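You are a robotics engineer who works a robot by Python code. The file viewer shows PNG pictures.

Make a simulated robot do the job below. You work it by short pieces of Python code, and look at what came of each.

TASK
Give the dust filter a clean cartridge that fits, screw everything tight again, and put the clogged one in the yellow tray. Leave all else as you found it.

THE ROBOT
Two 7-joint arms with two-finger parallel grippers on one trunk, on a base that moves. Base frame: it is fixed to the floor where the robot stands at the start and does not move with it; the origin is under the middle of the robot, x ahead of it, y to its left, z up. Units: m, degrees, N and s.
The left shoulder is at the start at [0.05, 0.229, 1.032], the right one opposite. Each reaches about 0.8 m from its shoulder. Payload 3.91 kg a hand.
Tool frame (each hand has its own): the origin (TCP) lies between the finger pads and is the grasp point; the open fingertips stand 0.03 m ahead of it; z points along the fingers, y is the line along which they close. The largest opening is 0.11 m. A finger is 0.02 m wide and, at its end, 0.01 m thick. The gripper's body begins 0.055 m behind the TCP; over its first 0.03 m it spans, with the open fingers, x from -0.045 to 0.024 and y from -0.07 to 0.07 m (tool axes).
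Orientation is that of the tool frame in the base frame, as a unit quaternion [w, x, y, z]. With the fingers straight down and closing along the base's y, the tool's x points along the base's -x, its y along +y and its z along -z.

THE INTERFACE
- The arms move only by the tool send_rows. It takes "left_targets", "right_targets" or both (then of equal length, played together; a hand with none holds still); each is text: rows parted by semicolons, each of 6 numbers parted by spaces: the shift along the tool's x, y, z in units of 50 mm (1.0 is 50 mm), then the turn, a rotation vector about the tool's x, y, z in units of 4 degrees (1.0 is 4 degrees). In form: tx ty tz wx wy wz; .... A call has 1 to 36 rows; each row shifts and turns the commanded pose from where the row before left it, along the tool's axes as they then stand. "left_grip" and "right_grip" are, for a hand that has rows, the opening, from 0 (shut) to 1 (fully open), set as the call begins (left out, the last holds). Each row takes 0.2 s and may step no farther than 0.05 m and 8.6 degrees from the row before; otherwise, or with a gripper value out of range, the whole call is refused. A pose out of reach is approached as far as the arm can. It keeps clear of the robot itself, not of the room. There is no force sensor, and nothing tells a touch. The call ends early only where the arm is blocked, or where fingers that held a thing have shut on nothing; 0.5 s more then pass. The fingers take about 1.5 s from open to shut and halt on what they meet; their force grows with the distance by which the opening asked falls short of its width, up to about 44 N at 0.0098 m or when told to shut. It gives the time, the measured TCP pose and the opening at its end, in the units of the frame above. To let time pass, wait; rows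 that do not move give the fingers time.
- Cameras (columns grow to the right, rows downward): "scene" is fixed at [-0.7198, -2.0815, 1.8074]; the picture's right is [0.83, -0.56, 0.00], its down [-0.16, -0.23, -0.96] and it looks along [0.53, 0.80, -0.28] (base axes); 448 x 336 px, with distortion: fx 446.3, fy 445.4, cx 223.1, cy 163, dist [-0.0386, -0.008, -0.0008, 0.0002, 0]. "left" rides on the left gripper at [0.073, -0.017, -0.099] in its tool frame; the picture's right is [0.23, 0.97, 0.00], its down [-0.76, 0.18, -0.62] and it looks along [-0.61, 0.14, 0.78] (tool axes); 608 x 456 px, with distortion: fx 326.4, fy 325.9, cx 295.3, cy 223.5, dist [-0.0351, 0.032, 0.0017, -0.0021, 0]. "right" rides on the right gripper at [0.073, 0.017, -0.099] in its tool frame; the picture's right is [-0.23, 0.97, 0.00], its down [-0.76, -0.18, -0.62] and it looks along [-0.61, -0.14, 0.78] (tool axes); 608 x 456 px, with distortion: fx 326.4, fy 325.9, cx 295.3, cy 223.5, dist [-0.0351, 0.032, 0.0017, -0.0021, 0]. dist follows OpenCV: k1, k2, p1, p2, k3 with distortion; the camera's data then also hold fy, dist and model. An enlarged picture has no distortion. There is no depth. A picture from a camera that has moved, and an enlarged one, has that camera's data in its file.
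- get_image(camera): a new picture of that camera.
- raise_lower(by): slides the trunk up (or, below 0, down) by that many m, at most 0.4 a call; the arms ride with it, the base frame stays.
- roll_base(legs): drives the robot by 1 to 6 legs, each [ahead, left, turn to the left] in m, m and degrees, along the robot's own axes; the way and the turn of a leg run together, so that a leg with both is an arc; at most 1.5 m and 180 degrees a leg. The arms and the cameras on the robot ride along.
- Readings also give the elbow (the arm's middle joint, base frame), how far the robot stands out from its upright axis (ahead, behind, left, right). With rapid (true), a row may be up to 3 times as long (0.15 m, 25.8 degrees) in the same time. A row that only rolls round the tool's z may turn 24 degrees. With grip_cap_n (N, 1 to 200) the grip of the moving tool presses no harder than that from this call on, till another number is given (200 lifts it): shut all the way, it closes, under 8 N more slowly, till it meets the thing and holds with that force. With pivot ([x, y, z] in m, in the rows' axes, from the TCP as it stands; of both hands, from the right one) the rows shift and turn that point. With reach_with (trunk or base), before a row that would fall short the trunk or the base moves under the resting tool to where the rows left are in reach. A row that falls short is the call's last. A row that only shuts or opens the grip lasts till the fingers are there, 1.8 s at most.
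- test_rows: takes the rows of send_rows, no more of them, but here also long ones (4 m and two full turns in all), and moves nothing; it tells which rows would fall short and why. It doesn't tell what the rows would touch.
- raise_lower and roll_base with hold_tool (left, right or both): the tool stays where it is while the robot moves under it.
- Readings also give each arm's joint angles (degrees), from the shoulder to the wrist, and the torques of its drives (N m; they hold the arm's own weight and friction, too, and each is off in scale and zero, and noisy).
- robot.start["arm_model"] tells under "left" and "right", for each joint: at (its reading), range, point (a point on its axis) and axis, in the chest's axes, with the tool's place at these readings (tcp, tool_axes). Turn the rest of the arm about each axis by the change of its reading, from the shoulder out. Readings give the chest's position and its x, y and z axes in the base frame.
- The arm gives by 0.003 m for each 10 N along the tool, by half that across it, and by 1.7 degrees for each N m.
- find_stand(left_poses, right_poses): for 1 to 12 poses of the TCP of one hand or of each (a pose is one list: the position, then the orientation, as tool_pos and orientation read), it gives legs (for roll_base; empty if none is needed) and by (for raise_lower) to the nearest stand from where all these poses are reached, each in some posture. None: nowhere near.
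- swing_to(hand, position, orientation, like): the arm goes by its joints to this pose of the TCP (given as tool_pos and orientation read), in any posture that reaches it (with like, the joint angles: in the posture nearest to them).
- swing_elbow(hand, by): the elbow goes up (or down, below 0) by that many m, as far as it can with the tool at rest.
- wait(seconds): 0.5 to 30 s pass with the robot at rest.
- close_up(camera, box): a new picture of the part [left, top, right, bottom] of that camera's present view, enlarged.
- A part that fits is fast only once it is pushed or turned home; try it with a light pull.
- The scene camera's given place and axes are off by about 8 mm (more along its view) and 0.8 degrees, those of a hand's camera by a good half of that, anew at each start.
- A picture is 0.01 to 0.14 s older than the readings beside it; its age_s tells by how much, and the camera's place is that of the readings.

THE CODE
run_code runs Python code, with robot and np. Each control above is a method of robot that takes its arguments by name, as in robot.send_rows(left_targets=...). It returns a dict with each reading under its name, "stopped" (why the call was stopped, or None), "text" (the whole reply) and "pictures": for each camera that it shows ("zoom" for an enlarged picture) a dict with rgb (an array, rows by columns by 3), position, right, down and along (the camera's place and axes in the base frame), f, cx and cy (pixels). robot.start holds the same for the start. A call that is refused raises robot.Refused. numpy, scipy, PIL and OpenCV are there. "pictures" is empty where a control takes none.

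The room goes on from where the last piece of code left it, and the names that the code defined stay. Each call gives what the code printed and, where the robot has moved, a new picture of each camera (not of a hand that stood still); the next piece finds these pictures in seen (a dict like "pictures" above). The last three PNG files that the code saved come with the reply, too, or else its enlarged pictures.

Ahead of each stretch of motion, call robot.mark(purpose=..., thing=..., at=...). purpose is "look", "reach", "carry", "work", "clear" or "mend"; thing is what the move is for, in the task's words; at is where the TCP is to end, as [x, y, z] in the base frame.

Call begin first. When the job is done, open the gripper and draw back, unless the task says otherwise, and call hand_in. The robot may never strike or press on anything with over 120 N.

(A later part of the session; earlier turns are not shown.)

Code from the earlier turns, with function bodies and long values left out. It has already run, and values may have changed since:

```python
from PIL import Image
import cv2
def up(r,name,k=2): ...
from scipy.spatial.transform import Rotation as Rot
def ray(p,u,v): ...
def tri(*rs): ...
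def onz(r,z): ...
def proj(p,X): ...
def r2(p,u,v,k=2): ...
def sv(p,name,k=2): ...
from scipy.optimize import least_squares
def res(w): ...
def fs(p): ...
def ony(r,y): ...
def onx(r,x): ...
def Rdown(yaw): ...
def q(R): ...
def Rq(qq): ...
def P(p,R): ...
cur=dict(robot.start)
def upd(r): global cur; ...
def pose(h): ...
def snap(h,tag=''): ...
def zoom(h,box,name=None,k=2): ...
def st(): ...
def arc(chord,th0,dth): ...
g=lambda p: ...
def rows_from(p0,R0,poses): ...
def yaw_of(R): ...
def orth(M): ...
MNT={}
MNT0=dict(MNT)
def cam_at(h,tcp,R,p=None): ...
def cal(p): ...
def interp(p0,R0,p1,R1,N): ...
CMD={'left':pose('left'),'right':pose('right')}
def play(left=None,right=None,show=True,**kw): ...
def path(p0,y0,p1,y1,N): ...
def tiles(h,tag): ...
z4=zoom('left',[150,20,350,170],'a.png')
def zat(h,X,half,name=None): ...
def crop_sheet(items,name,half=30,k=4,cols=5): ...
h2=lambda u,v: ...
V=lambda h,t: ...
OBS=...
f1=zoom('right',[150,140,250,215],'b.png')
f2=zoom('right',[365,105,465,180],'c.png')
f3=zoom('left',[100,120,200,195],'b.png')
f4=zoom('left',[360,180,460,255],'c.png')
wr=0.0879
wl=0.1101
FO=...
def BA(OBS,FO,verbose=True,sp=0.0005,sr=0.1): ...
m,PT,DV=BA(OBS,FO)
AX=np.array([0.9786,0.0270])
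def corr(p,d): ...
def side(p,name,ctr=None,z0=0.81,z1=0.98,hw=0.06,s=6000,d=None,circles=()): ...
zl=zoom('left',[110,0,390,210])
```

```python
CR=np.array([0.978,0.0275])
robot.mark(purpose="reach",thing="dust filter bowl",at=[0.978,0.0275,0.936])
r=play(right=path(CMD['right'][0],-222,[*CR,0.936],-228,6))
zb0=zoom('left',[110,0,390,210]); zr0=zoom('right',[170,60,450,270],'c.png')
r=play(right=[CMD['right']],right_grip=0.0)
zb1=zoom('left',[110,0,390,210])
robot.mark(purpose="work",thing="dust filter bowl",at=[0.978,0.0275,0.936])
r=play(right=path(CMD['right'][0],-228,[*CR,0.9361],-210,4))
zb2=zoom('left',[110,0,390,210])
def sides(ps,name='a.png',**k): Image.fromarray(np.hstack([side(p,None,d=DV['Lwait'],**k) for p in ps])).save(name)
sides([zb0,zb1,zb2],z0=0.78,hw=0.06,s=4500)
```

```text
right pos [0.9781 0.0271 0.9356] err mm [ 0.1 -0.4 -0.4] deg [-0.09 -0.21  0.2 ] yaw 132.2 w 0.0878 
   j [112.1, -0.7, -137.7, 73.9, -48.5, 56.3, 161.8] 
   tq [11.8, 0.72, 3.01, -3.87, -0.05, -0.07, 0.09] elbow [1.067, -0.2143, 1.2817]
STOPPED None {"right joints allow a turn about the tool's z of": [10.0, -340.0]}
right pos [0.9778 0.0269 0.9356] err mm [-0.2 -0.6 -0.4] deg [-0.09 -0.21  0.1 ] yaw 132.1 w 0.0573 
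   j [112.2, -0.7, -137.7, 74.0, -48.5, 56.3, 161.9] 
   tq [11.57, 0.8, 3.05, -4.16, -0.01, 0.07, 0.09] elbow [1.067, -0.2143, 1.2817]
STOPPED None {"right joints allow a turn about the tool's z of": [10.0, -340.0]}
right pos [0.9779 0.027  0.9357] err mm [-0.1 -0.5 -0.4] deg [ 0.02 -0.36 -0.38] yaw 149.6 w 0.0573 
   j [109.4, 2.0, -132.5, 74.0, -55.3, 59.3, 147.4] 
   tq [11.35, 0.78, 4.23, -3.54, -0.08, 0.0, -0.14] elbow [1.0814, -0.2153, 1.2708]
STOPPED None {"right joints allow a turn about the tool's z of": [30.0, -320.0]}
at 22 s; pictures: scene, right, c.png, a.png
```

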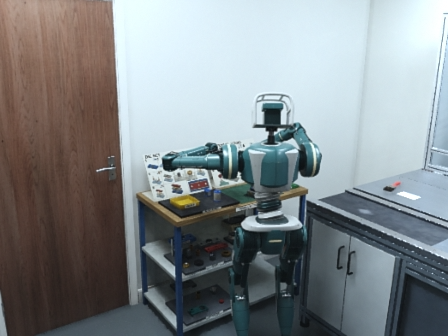

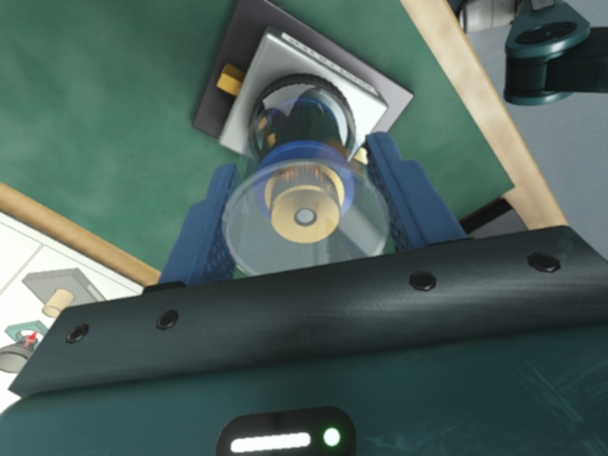

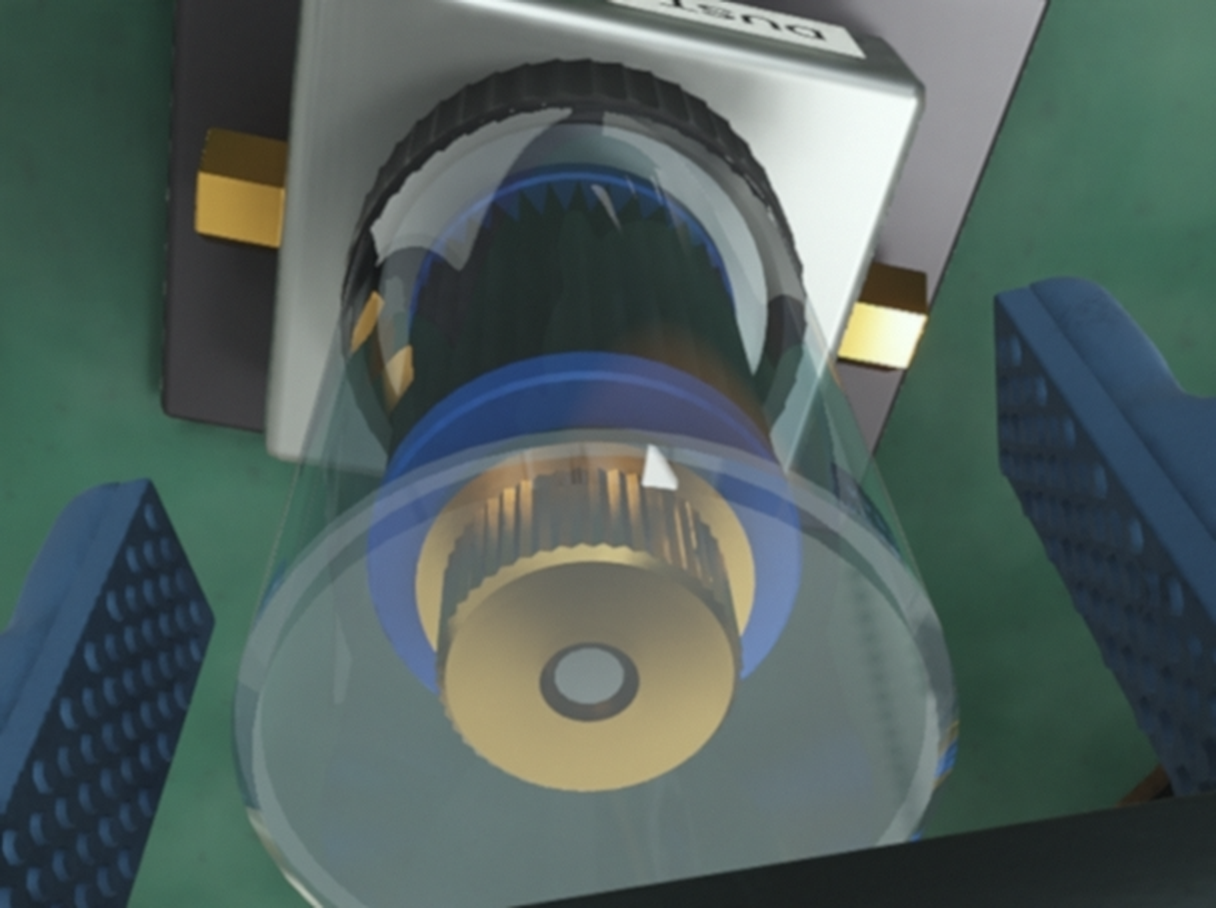

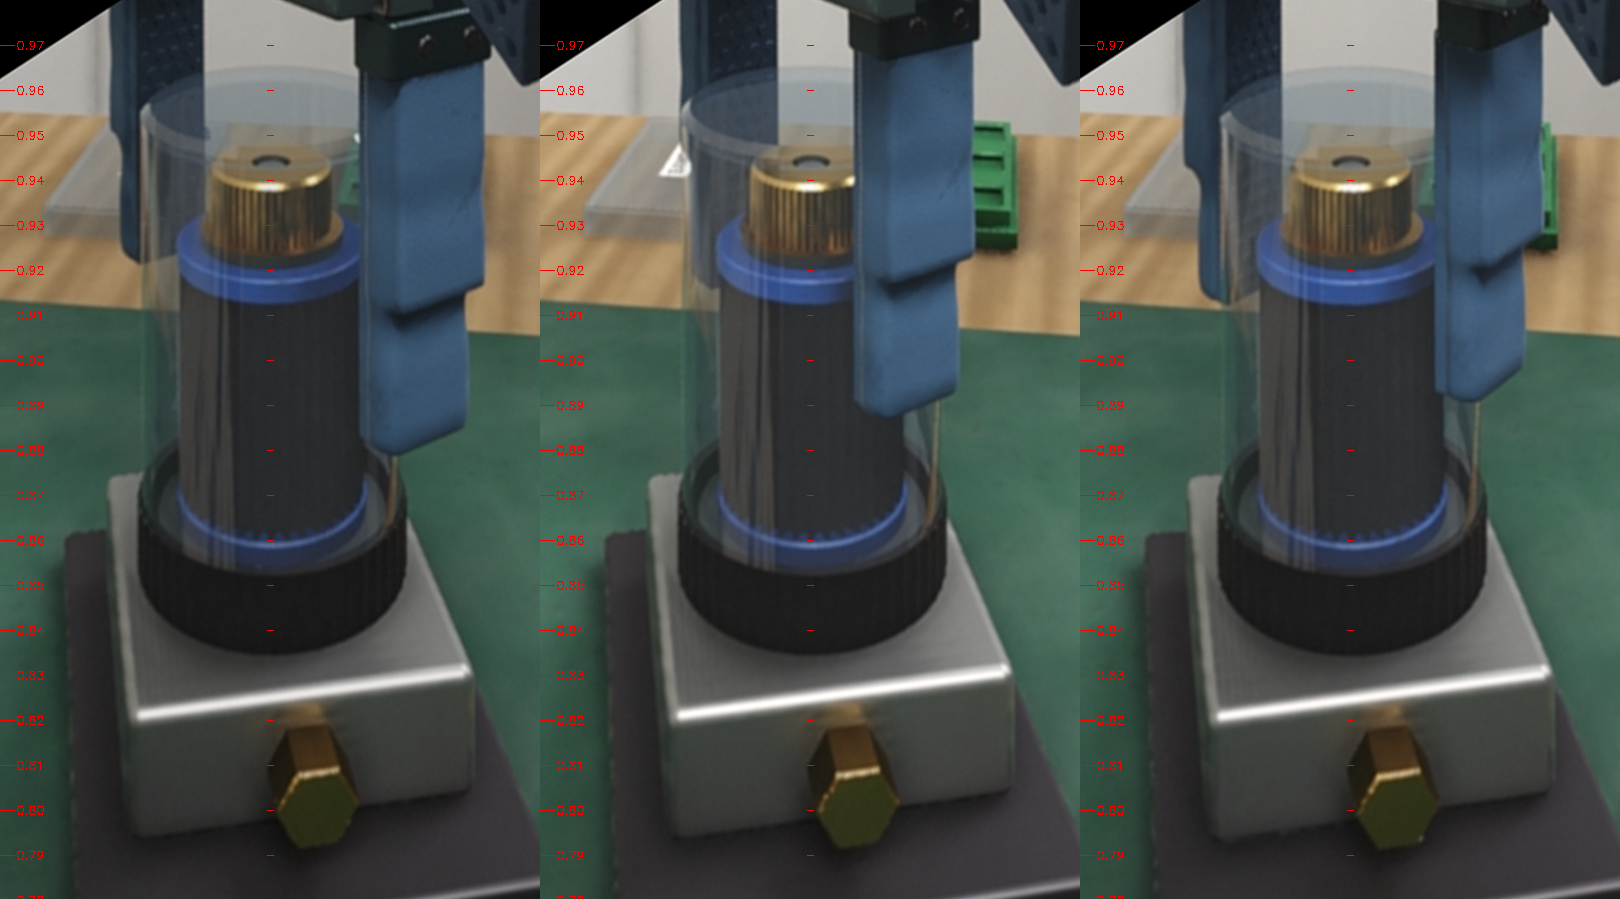

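```python
zr1=zoom('right',[240,60,360,150])
r=play(right=path(CMD['right'][0],-210,[*CR,0.9390],96,36))
zb3=zoom('left',[110,0,390,210]); zr2=zoom('right',[240,60,360,150])
sides([zb2,zb3],z0=0.80,hw=0.06,s=6000)
Image.fromarray(np.hstack([zr1['rgb'],zr2['rgb']])).save('b.png')
```

```text
right pos [0.9774 0.0264 0.9381] err mm [-0.6 -1.1 -0.9] deg [-0.16 -0.01 -0.09] yaw 95.9 w 0.0573 
   j [93.8, 10.9, -105.8, 74.0, -82.1, 76.8, -151.8] 
   tq [13.71, 0.49, 8.34, -2.5, -0.17, 0.14, 0.06] elbow [1.1266, -0.227, 1.1949]
STOPPED None {"right joints allow a turn about the tool's z of": [340.0, -20.0]}
at 30 s; pictures: scene, right, a.png, b.png
```

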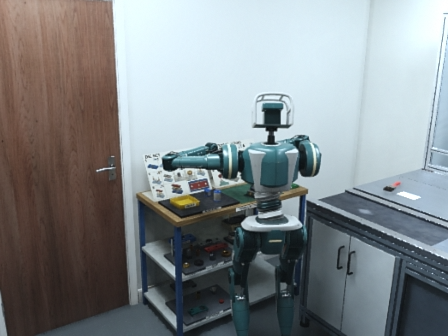

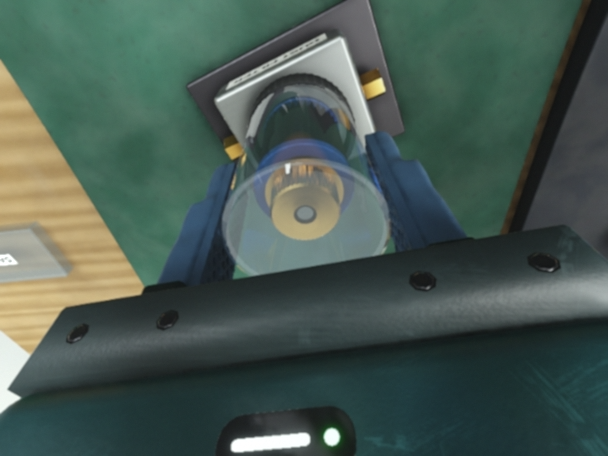

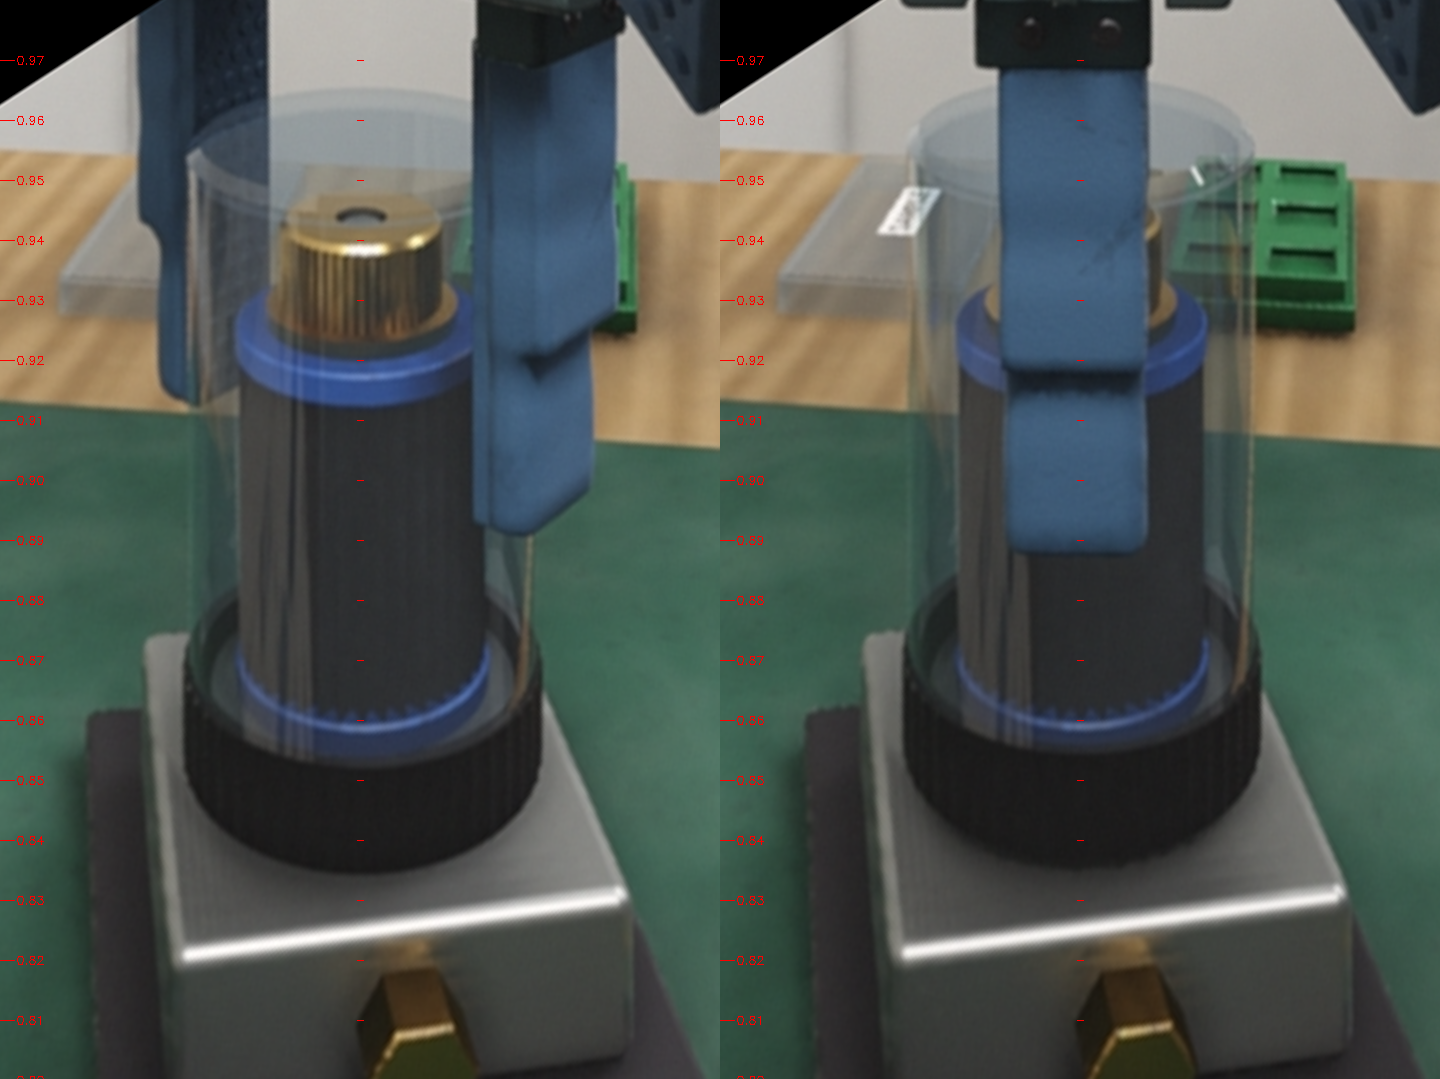

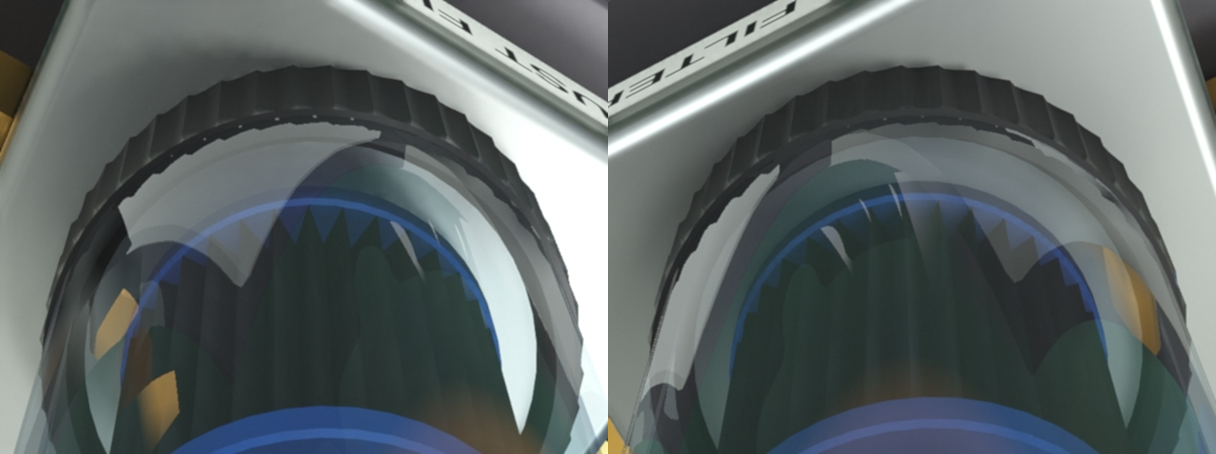

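```python
r=play(right=path(CMD['right'][0],96,[*CR,0.9420],110,3))
zb4=zoom('left',[110,0,390,210])
sides([zb3,zb4],z0=0.80,hw=0.05,s=5000)
```

```text
right pos [0.9776 0.0265 0.9382] err mm [-0.4 -1.  -3.8] deg [-0.13 -0.19 -0.3 ] yaw 109.7 w 0.0573 
   j [93.4, 11.0, -105.1, 74.2, -82.8, 77.3, -165.6] 
   tq [16.61, 0.27, 11.61, -3.02, -0.22, 0.08, 0.07] elbow [1.1252, -0.2252, 1.1938]
STOPPED None {"right joints allow a turn about the tool's z of": [350.0, 0.0]}
at 31 s; pictures: scene, right, a.png
```

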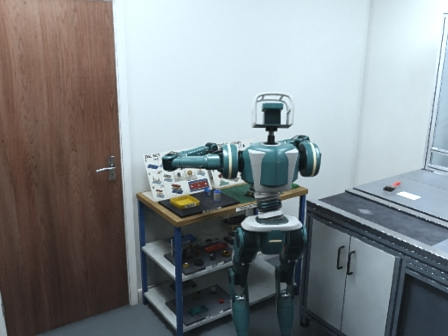

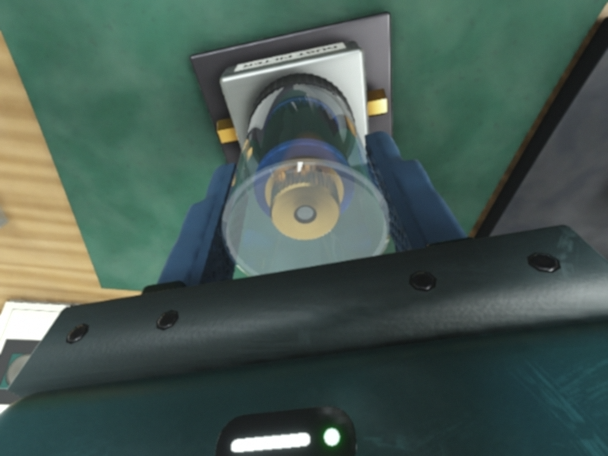

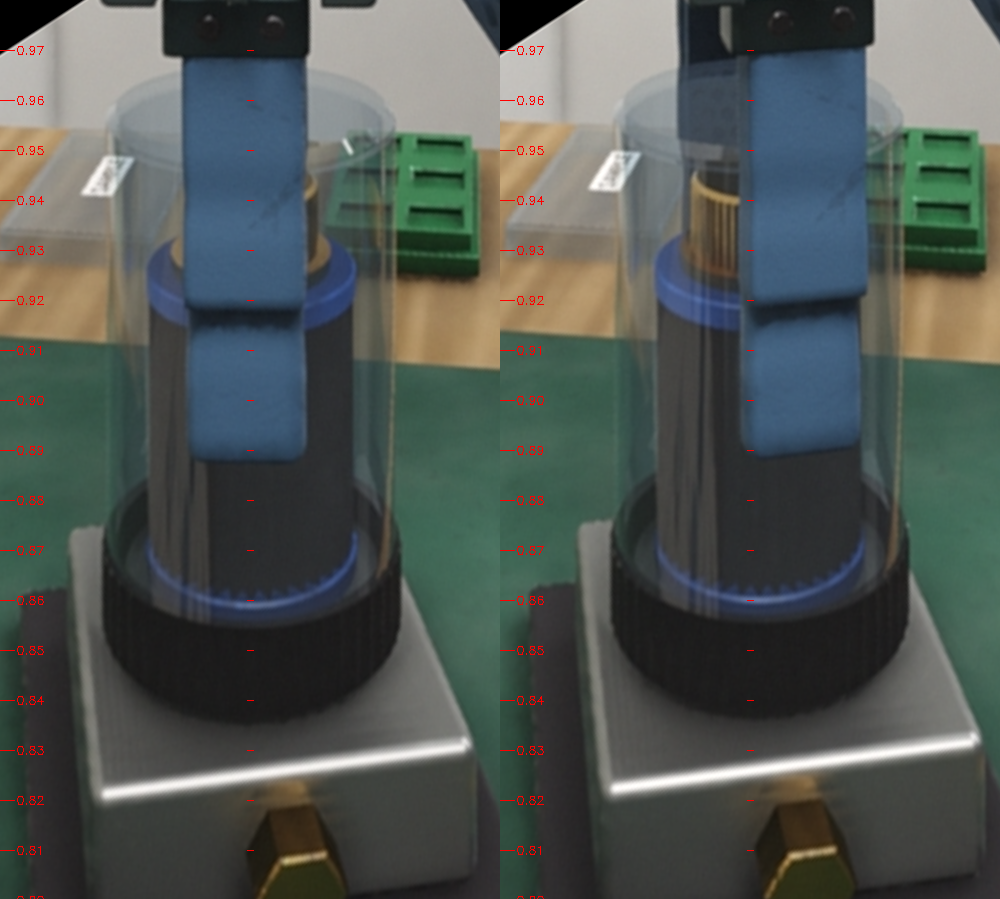

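```python
LFIX=(z4['tcp'].copy(),z4['R'].copy())
def lz(box=(110,0,390,210)):
    p=zoom('left',box); p['tcp'],p['R']=LFIX; return p
def play(left=None,right=None,show=True,**kw):
    a={}
    if left is not None: a['left_targets']=rows_from(*CMD['left'],left)
    if right is not None: a['right_targets']=rows_from(*CMD['right'],right)
    r=upd(robot.send_rows(**a,**kw))
    for h,ps in(('left',left),('right',right)):
        if ps is None: continue
        CMD[h]=(np.array(ps[-1][0]),ps[-1][1]); p,R=pose(h)
        if show: print(h,'pos',p,'err mm',((p-CMD[h][0])*1000).round(1),'deg',np.degrees(Rot.from_matrix(R@CMD[h][1].T).as_rotvec()).round(2),'yaw %.1f'%yaw_of(R),'w',cur[h+'_width'],'\n   j',cur[h+'_joint angles'],'tq',cur[h+'_joint torques'],'chest',cur['chest position'][2])
    extra={k:v for k,v in r.items() if k not in robot.start and 'joints allow' not in k}
    if r['stopped'] or extra:
        print('STOPPED',r['stopped'],extra)
        if r['stopped']: raise RuntimeError(r['text'])
    return r
r=play(right=path(CMD['right'][0],110,[*CR,0.9386],110,2),right_grip=0.68)
assert cur['right_width']>0.066
r=play(right=path(CMD['right'][0],110,CMD['right'][0],-222,14))
r=play(right=[CMD['right']],right_grip=0.0)
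zb5=lz()
r=play(right=path(CMD['right'][0],-222,[*CR,0.9432],84,36))
zb6=lz()
sides([zb5,zb6],z0=0.80,hw=0.05,s=5000)
```

```text
right pos [0.978  0.0264 0.9426] err mm [ 0.  -1.1  4. ] deg [-0.1  -0.35 -0.3 ] yaw 109.7 w 0.0754 
   j [93.5, 11.0, -105.0, 74.0, -82.7, 77.4, -165.8] tq [11.44, -0.5, 5.71, -2.1, -0.01, -0.04, 0.03] chest 1.1815
right pos [0.9778 0.0261 0.9421] err mm [-0.2 -1.4  3.5] deg [ 0.15  0.07 -0.31] yaw 137.7 w 0.0754 
   j [108.6, 3.4, -130.0, 74.4, -57.9, 60.7, 160.4] tq [12.18, 0.46, 3.75, -3.57, -0.1, -0.07, 0.1] chest 1.1811
right pos [0.9779 0.0262 0.9421] err mm [-0.1 -1.3  3.5] deg [ 0.11 -0.04 -0.09] yaw 137.9 w 0.0567 
   j [108.5, 3.4, -130.0, 74.4, -57.9, 60.8, 160.2] tq [11.81, 0.5, 4.08, -3.52, -0.06, -0.02, 0.11] chest 1.1811
right pos [0.9768 0.026  0.9407] err mm [-1.2 -1.5 -2.5] deg [-0.09 -0.08 -0.  ] yaw 84.0 w 0.0567 
   j [94.5, 11.0, -106.1, 74.6, -81.6, 76.6, -139.8] tq [14.23, -0.03, 7.92, -2.28, -0.06, 0.08, 0.0] chest 1.1804
at 44 s; pictures: scene, right, a.png
```

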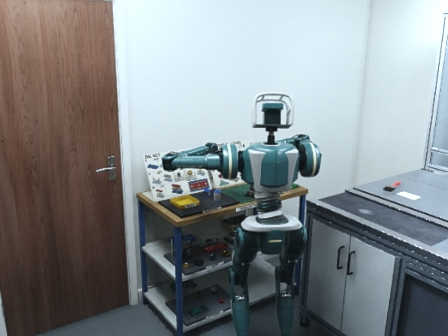

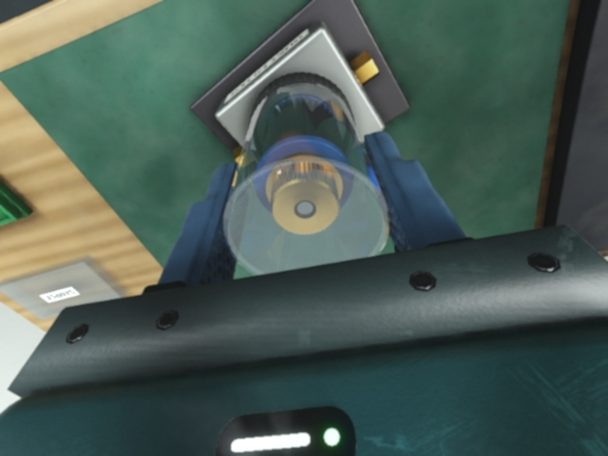

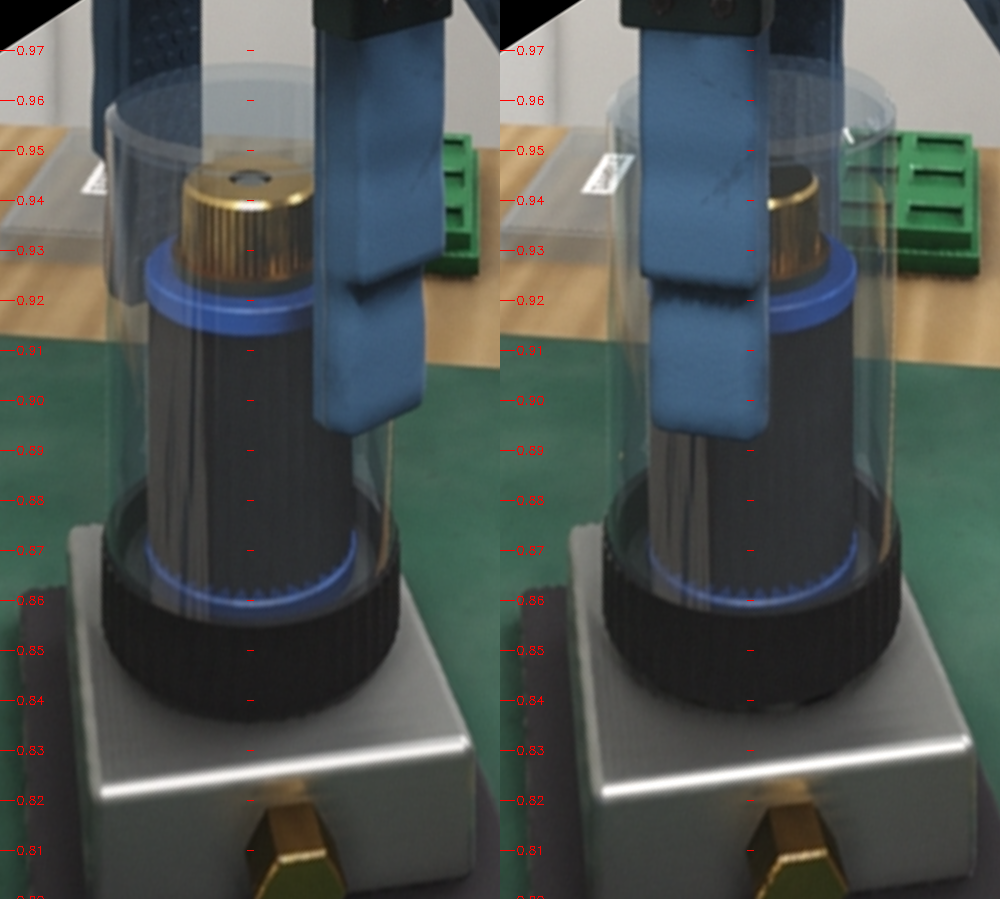

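```python
for p in (zb0,zb1,zb2,zb3,zb4): print(p['tcp']); p['tcp'],p['R']=LFIX
print(pose('left')[0])
sides([zb1,zb3,zb4,zb5,zb6],z0=0.82,hw=0.036,s=5000)
zr3=zoom('right',[240,60,360,150]); zr4=zoom('right',[170,60,450,270])
Image.fromarray(np.vstack([np.hstack([zr2['rgb'],zr3['rgb']]),np.hstack([zr0['rgb'],zr4['rgb']])])).save('b.png')
print(r['text'])
```

```text
[0.7692 0.0316 1.0293]
[0.7692 0.0315 1.0293]
[0.7691 0.0315 1.0294]
[0.7693 0.0318 1.0292]
[0.7702 0.0314 1.0301]
[0.7701 0.0314 1.0292]
clock: 43.7
left_tool_pos: [0.7701, 0.0314, 1.0292]
left_orientation: [0.329, -0.244, 0.908, -0.087]
left_width: 0.1101
left_joint angles: [72.7, 67.9, -71.3, 125.2, -89.1, 56.3, -157.5]
left_joint torques: [9.41, 1.56, 8.51, 0.62, 0.06, -0.86, 0.05]
left_elbow: [0.3545, -0.0201, 1.1466]
right_tool_pos: [0.9768, 0.026, 0.9407]
right_orientation: [0.0, -0.669, 0.743, -0.001]
right_width: 0.0567
right_joint angles: [94.5, 11.0, -106.1, 74.6, -81.6, 76.6, -139.8]
right_joint torques: [14.23, -0.03, 7.92, -2.28, -0.06, 0.08, 0.0]
right_elbow: [1.1255, -0.2244, 1.1999]
right joints allow a turn about the tool's z of: [330.0, -30.0]
trunk travel left (down, up): [-0.401, 0.102]
robot x, y, heading: [0.721, -0.4172, 62.1]
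stands out: [0.561, 0.295, 0.575, 0.338]
chest position: [0.7208, -0.4187, 1.1804]
chest axes: [[0.4641, 0.8858, -0.0004], [-0.8858, 0.4641, -0.0001], [0.0001, 0.0004, 1.0]]
at 44 s; pictures: a.png, b.png
```

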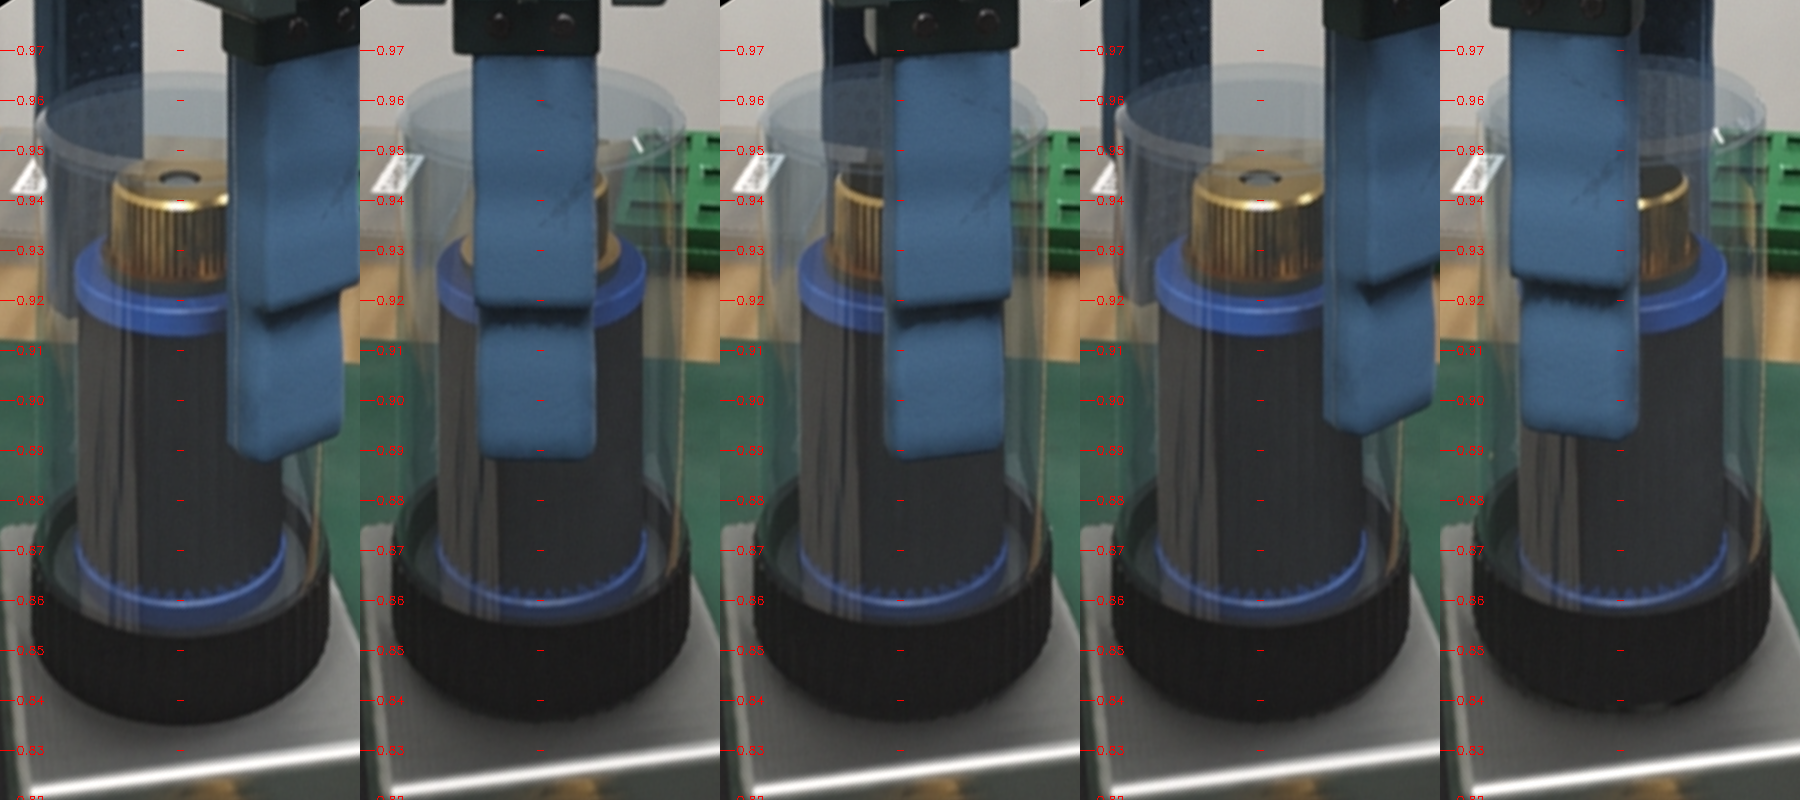

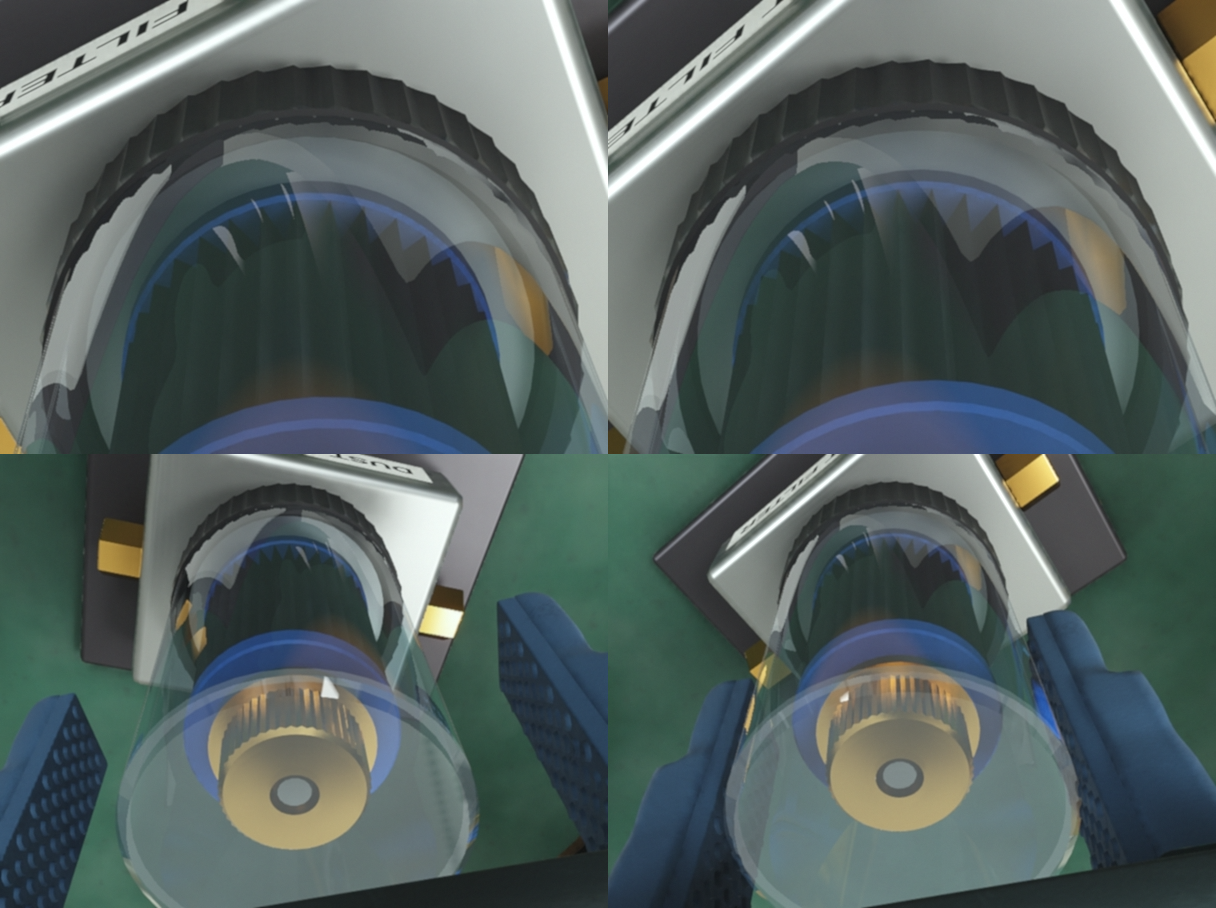

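```python
r=play(right=path(CMD['right'][0],84,[*CR,0.9452],112,4))
zb7=lz()
sides([zb1,zb6,zb7],z0=0.82,hw=0.036,s=6000)
```

```text
right pos [0.9771 0.0261 0.9409] err mm [-0.9 -1.4 -4.3] deg [ 0.    0.   -0.24] yaw 111.8 w 0.0567 
   j [93.6, 11.3, -104.7, 74.6, -82.9, 77.5, -167.4] tq [14.89, 0.4, 10.1, -2.39, -0.22, -0.08, 0.02] chest 1.1804
at 45 s; pictures: scene, right, a.png
```

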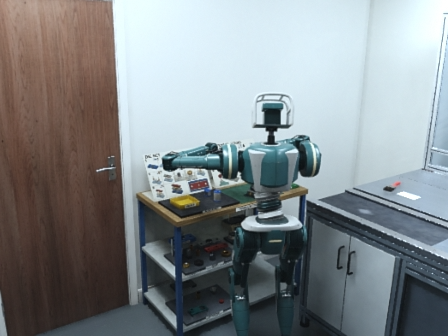

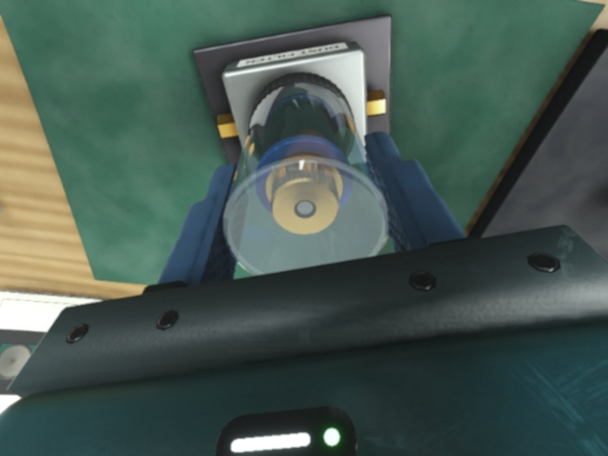

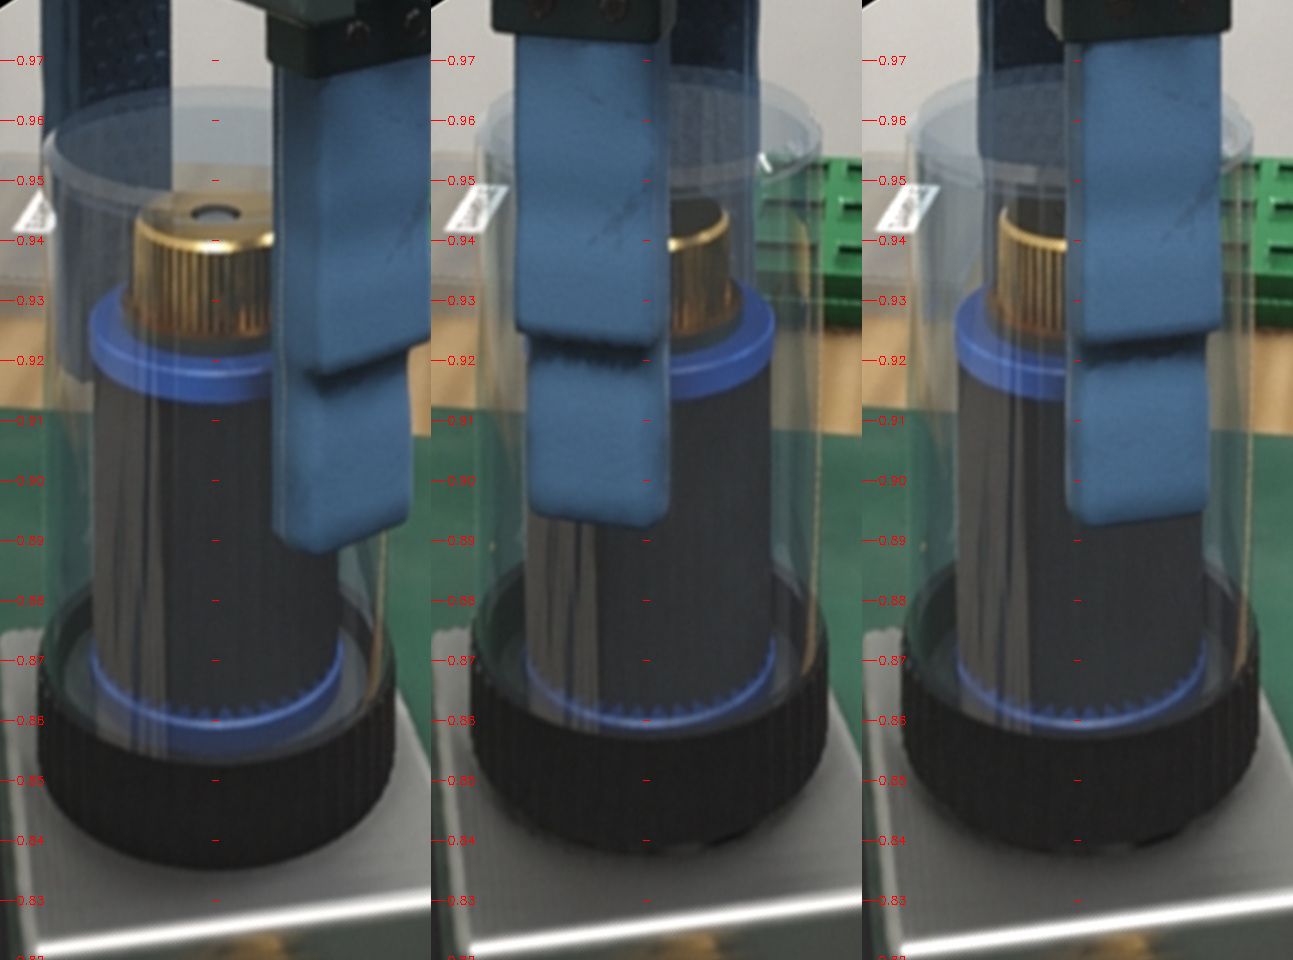

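```python
r=play(right=path(CMD['right'][0],112,[*CR,0.9405],112,2),right_grip=0.68)
assert cur['right_width']>0.066
zb8=lz()
r=play(right=path(CMD['right'][0],112,CMD['right'][0],-222,14))
r=play(right=[CMD['right']],right_grip=0.0)
zb9=lz()
r=play(right=path(CMD['right'][0],-222,[*CR,0.9450],-52,20))
zb10=lz()
sides([zb7,zb8,zb9,zb10],z0=0.82,hw=0.036,s=6000)
```

```text
right pos [0.9781 0.0266 0.9428] err mm [ 0.1 -0.9  2.3] deg [ 0.16  0.03 -0.14] yaw 111.9 w 0.0749 
   j [93.5, 11.4, -104.7, 74.6, -83.0, 77.4, -167.5] tq [11.78, 0.2, 6.05, -1.54, -0.05, -0.09, 0.16] chest 1.1805
right pos [0.9777 0.0271 0.9403] err mm [-0.3 -0.4 -0.2] deg [-0.04 -0.11 -0.2 ] yaw 137.8 w 0.0749 
   j [107.5, 4.2, -128.0, 74.3, -60.0, 62.1, 161.0] tq [12.23, 0.94, 4.05, -3.29, -0.05, -0.1, 0.12] chest 1.1805
right pos [0.978  0.027  0.9406] err mm [ 0.  -0.5  0.1] deg [ 0.07 -0.15 -0.09] yaw 137.9 w 0.0564 
   j [107.5, 4.3, -127.9, 74.3, -60.0, 62.2, 160.8] tq [11.87, 0.38, 4.31, -3.36, -0.01, 0.0, 0.07] chest 1.1805
right pos [0.9772 0.0273 0.9419] err mm [-0.8 -0.2 -3.1] deg [-0.1   0.05  0.05] yaw -52.0 w 0.0564 
   j [98.3, 9.6, -112.2, 74.2, -75.9, 72.6, -4.8] tq [13.76, 1.29, 7.59, -2.74, -0.1, 0.61, 0.01] chest 1.1803
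at 54 s; pictures: scene, right, a.png
```

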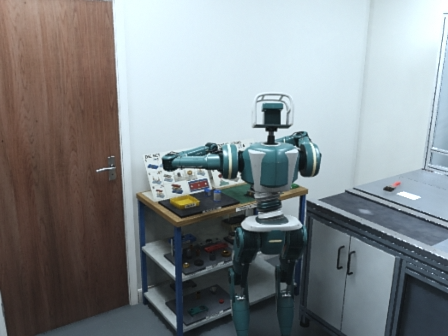

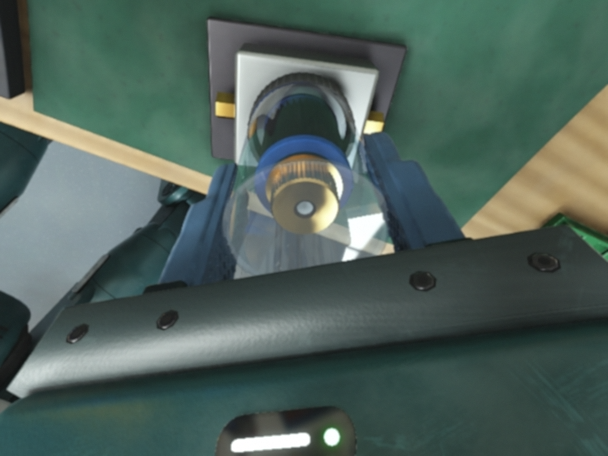

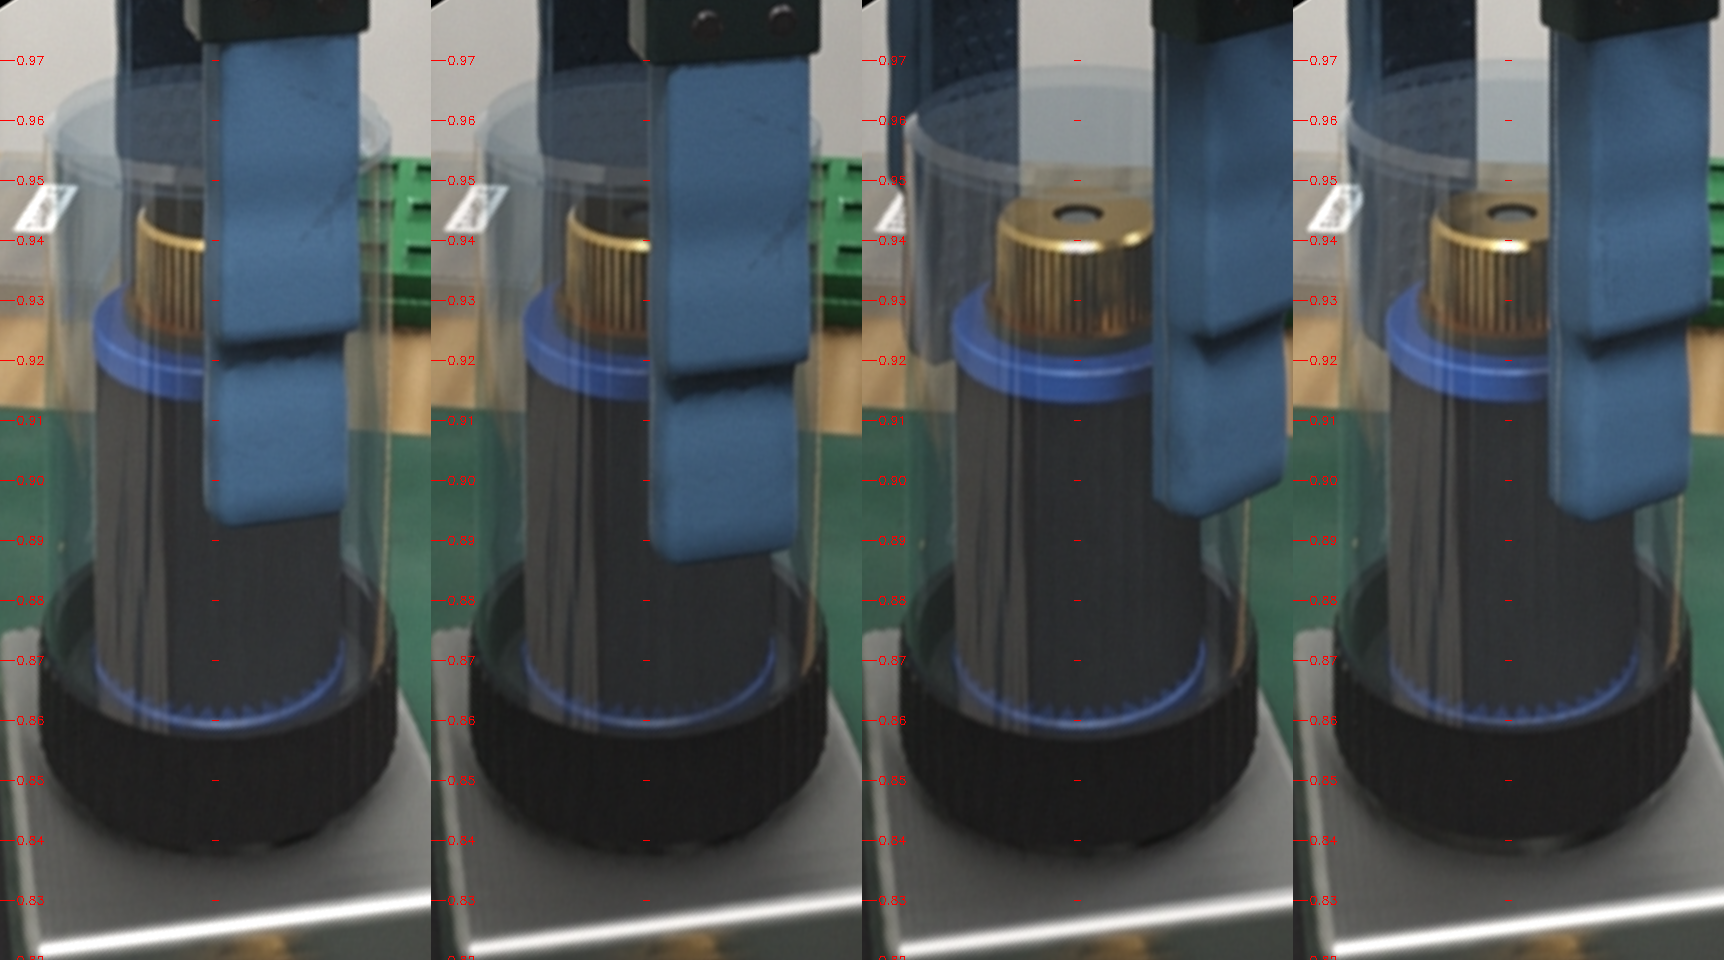

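```python
r=play(right=path(CMD['right'][0],-52,[*CR,0.9462],112,20))
zb11=lz()
sides([zb7,zb10,zb11],z0=0.82,hw=0.036,s=6000)
```

```text
right pos [0.9778 0.0272 0.9469] err mm [-0.2 -0.3  0.7] deg [-0.13  0.22 -0.24] yaw 111.8 w 0.0564 
   j [94.0, 11.3, -104.5, 74.2, -82.2, 77.9, -167.8] tq [11.95, -0.27, 6.43, -1.99, -0.01, -0.02, 0.03] chest 1.1807
at 59 s; pictures: scene, right, a.png
```

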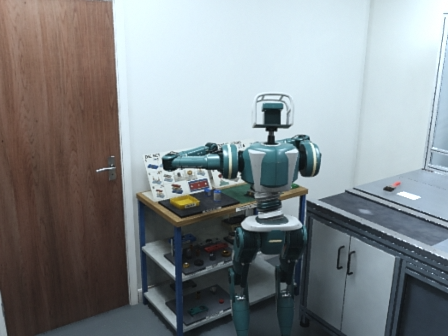

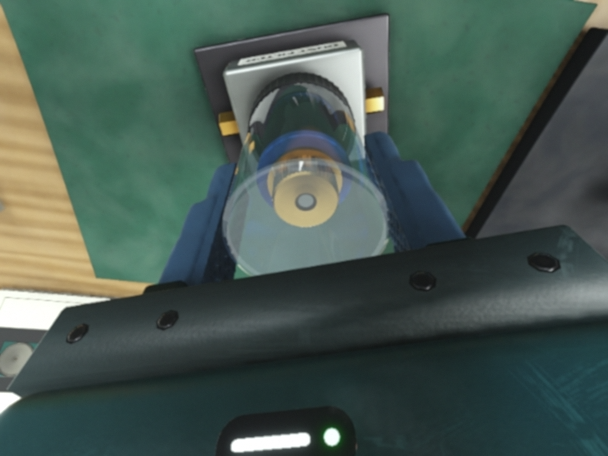

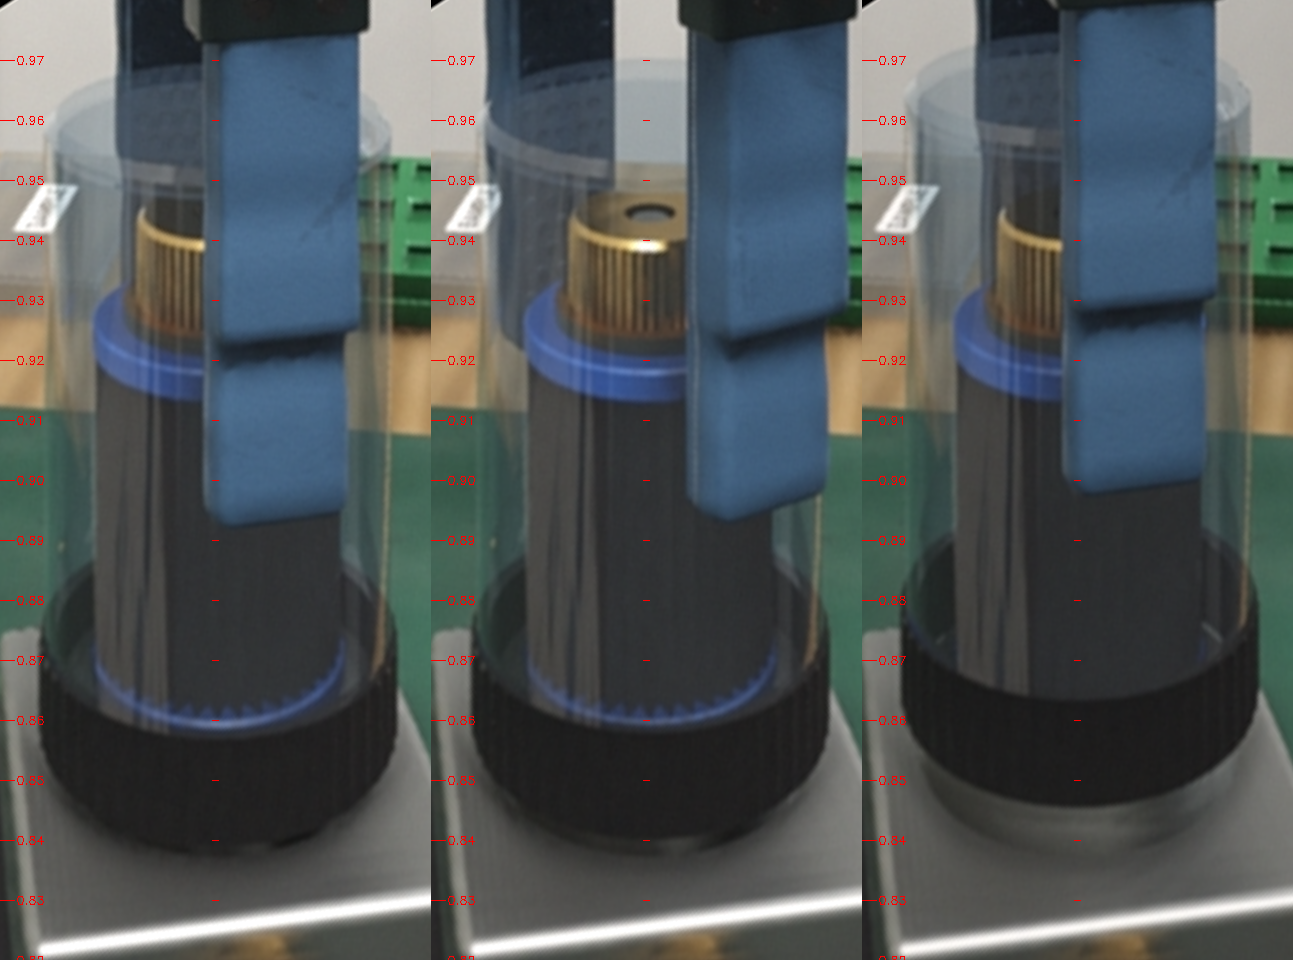

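```python
def curve(wps,N,rad=0.03,ease=0.2):
    wps=[np.array(w,float) for w in wps]; pts=[wps[0]]
    for a,b,c in zip(wps,wps[1:],wps[2:]):
        d1=min(rad,np.linalg.norm(a-b)/2);d2=min(rad,np.linalg.norm(c-b)/2)
        s=b+(a-b)/np.linalg.norm(a-b)*d1;e=b+(c-b)/np.linalg.norm(c-b)*d2
        pts+=[(1-t)**2*s+2*t*(1-t)*b+t*t*e for t in np.linspace(0,1,12)]
    pts.append(wps[-1]);pts=np.array(pts)
    L=np.r_[0,np.cumsum(np.linalg.norm(np.diff(pts,axis=0),axis=1)+1e-12)]
    t=(np.arange(N)+0.5)/N; v=np.minimum(1,np.minimum(t,1-t)/ease*0.85+0.15); s=np.cumsum(v)/v.sum()*L[-1]
    return np.stack([np.interp(s,L,pts[:,k]) for k in range(3)],1)
def cpath(h,wps,y0,y1,N,**k):
    ps=curve([CMD[h][0]]+wps,N,**k)
    return [(p,Rdown(y0+(y1-y0)*(i+1)/N)) for i,p in enumerate(ps)]
def test(left=None,right=None):
    a={}
    if left is not None: a['left_targets']=rows_from(*CMD['left'],left)
    if right is not None: a['right_targets']=rows_from(*CMD['right'],right)
    t=robot.test_rows(**a)['text'].split('\nat ')[0]; print(t); return t.startswith('every row is in reach')
BP=np.array([1.107,0.018])
ps=cpath('right',[[*CR,1.06],[*BP,1.06],[*BP,0.9005]],112,-60,24,rad=0.028)
assert test(right=ps)
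robot.mark(purpose="carry",thing="dust filter bowl",at=[1.107,0.018,0.9005])
r=play(right=ps)
tiles('right','bowldown')
p=lz((110,0,390,210)); sv(p,'a.png')
```

```text
every row is in reach
right pos [1.1066 0.0169 0.9055] err mm [-0.4 -1.1  5. ] deg [ 0.    0.   -0.16] yaw -60.2 w 0.0564 
   j [94.2, 20.4, -115.8, 67.1, -76.1, 69.4, -14.2] tq [11.07, -0.04, 4.48, -2.15, 0.07, -0.24, 0.19] chest 1.1818
at 64 s; pictures: scene, right, a.png
```

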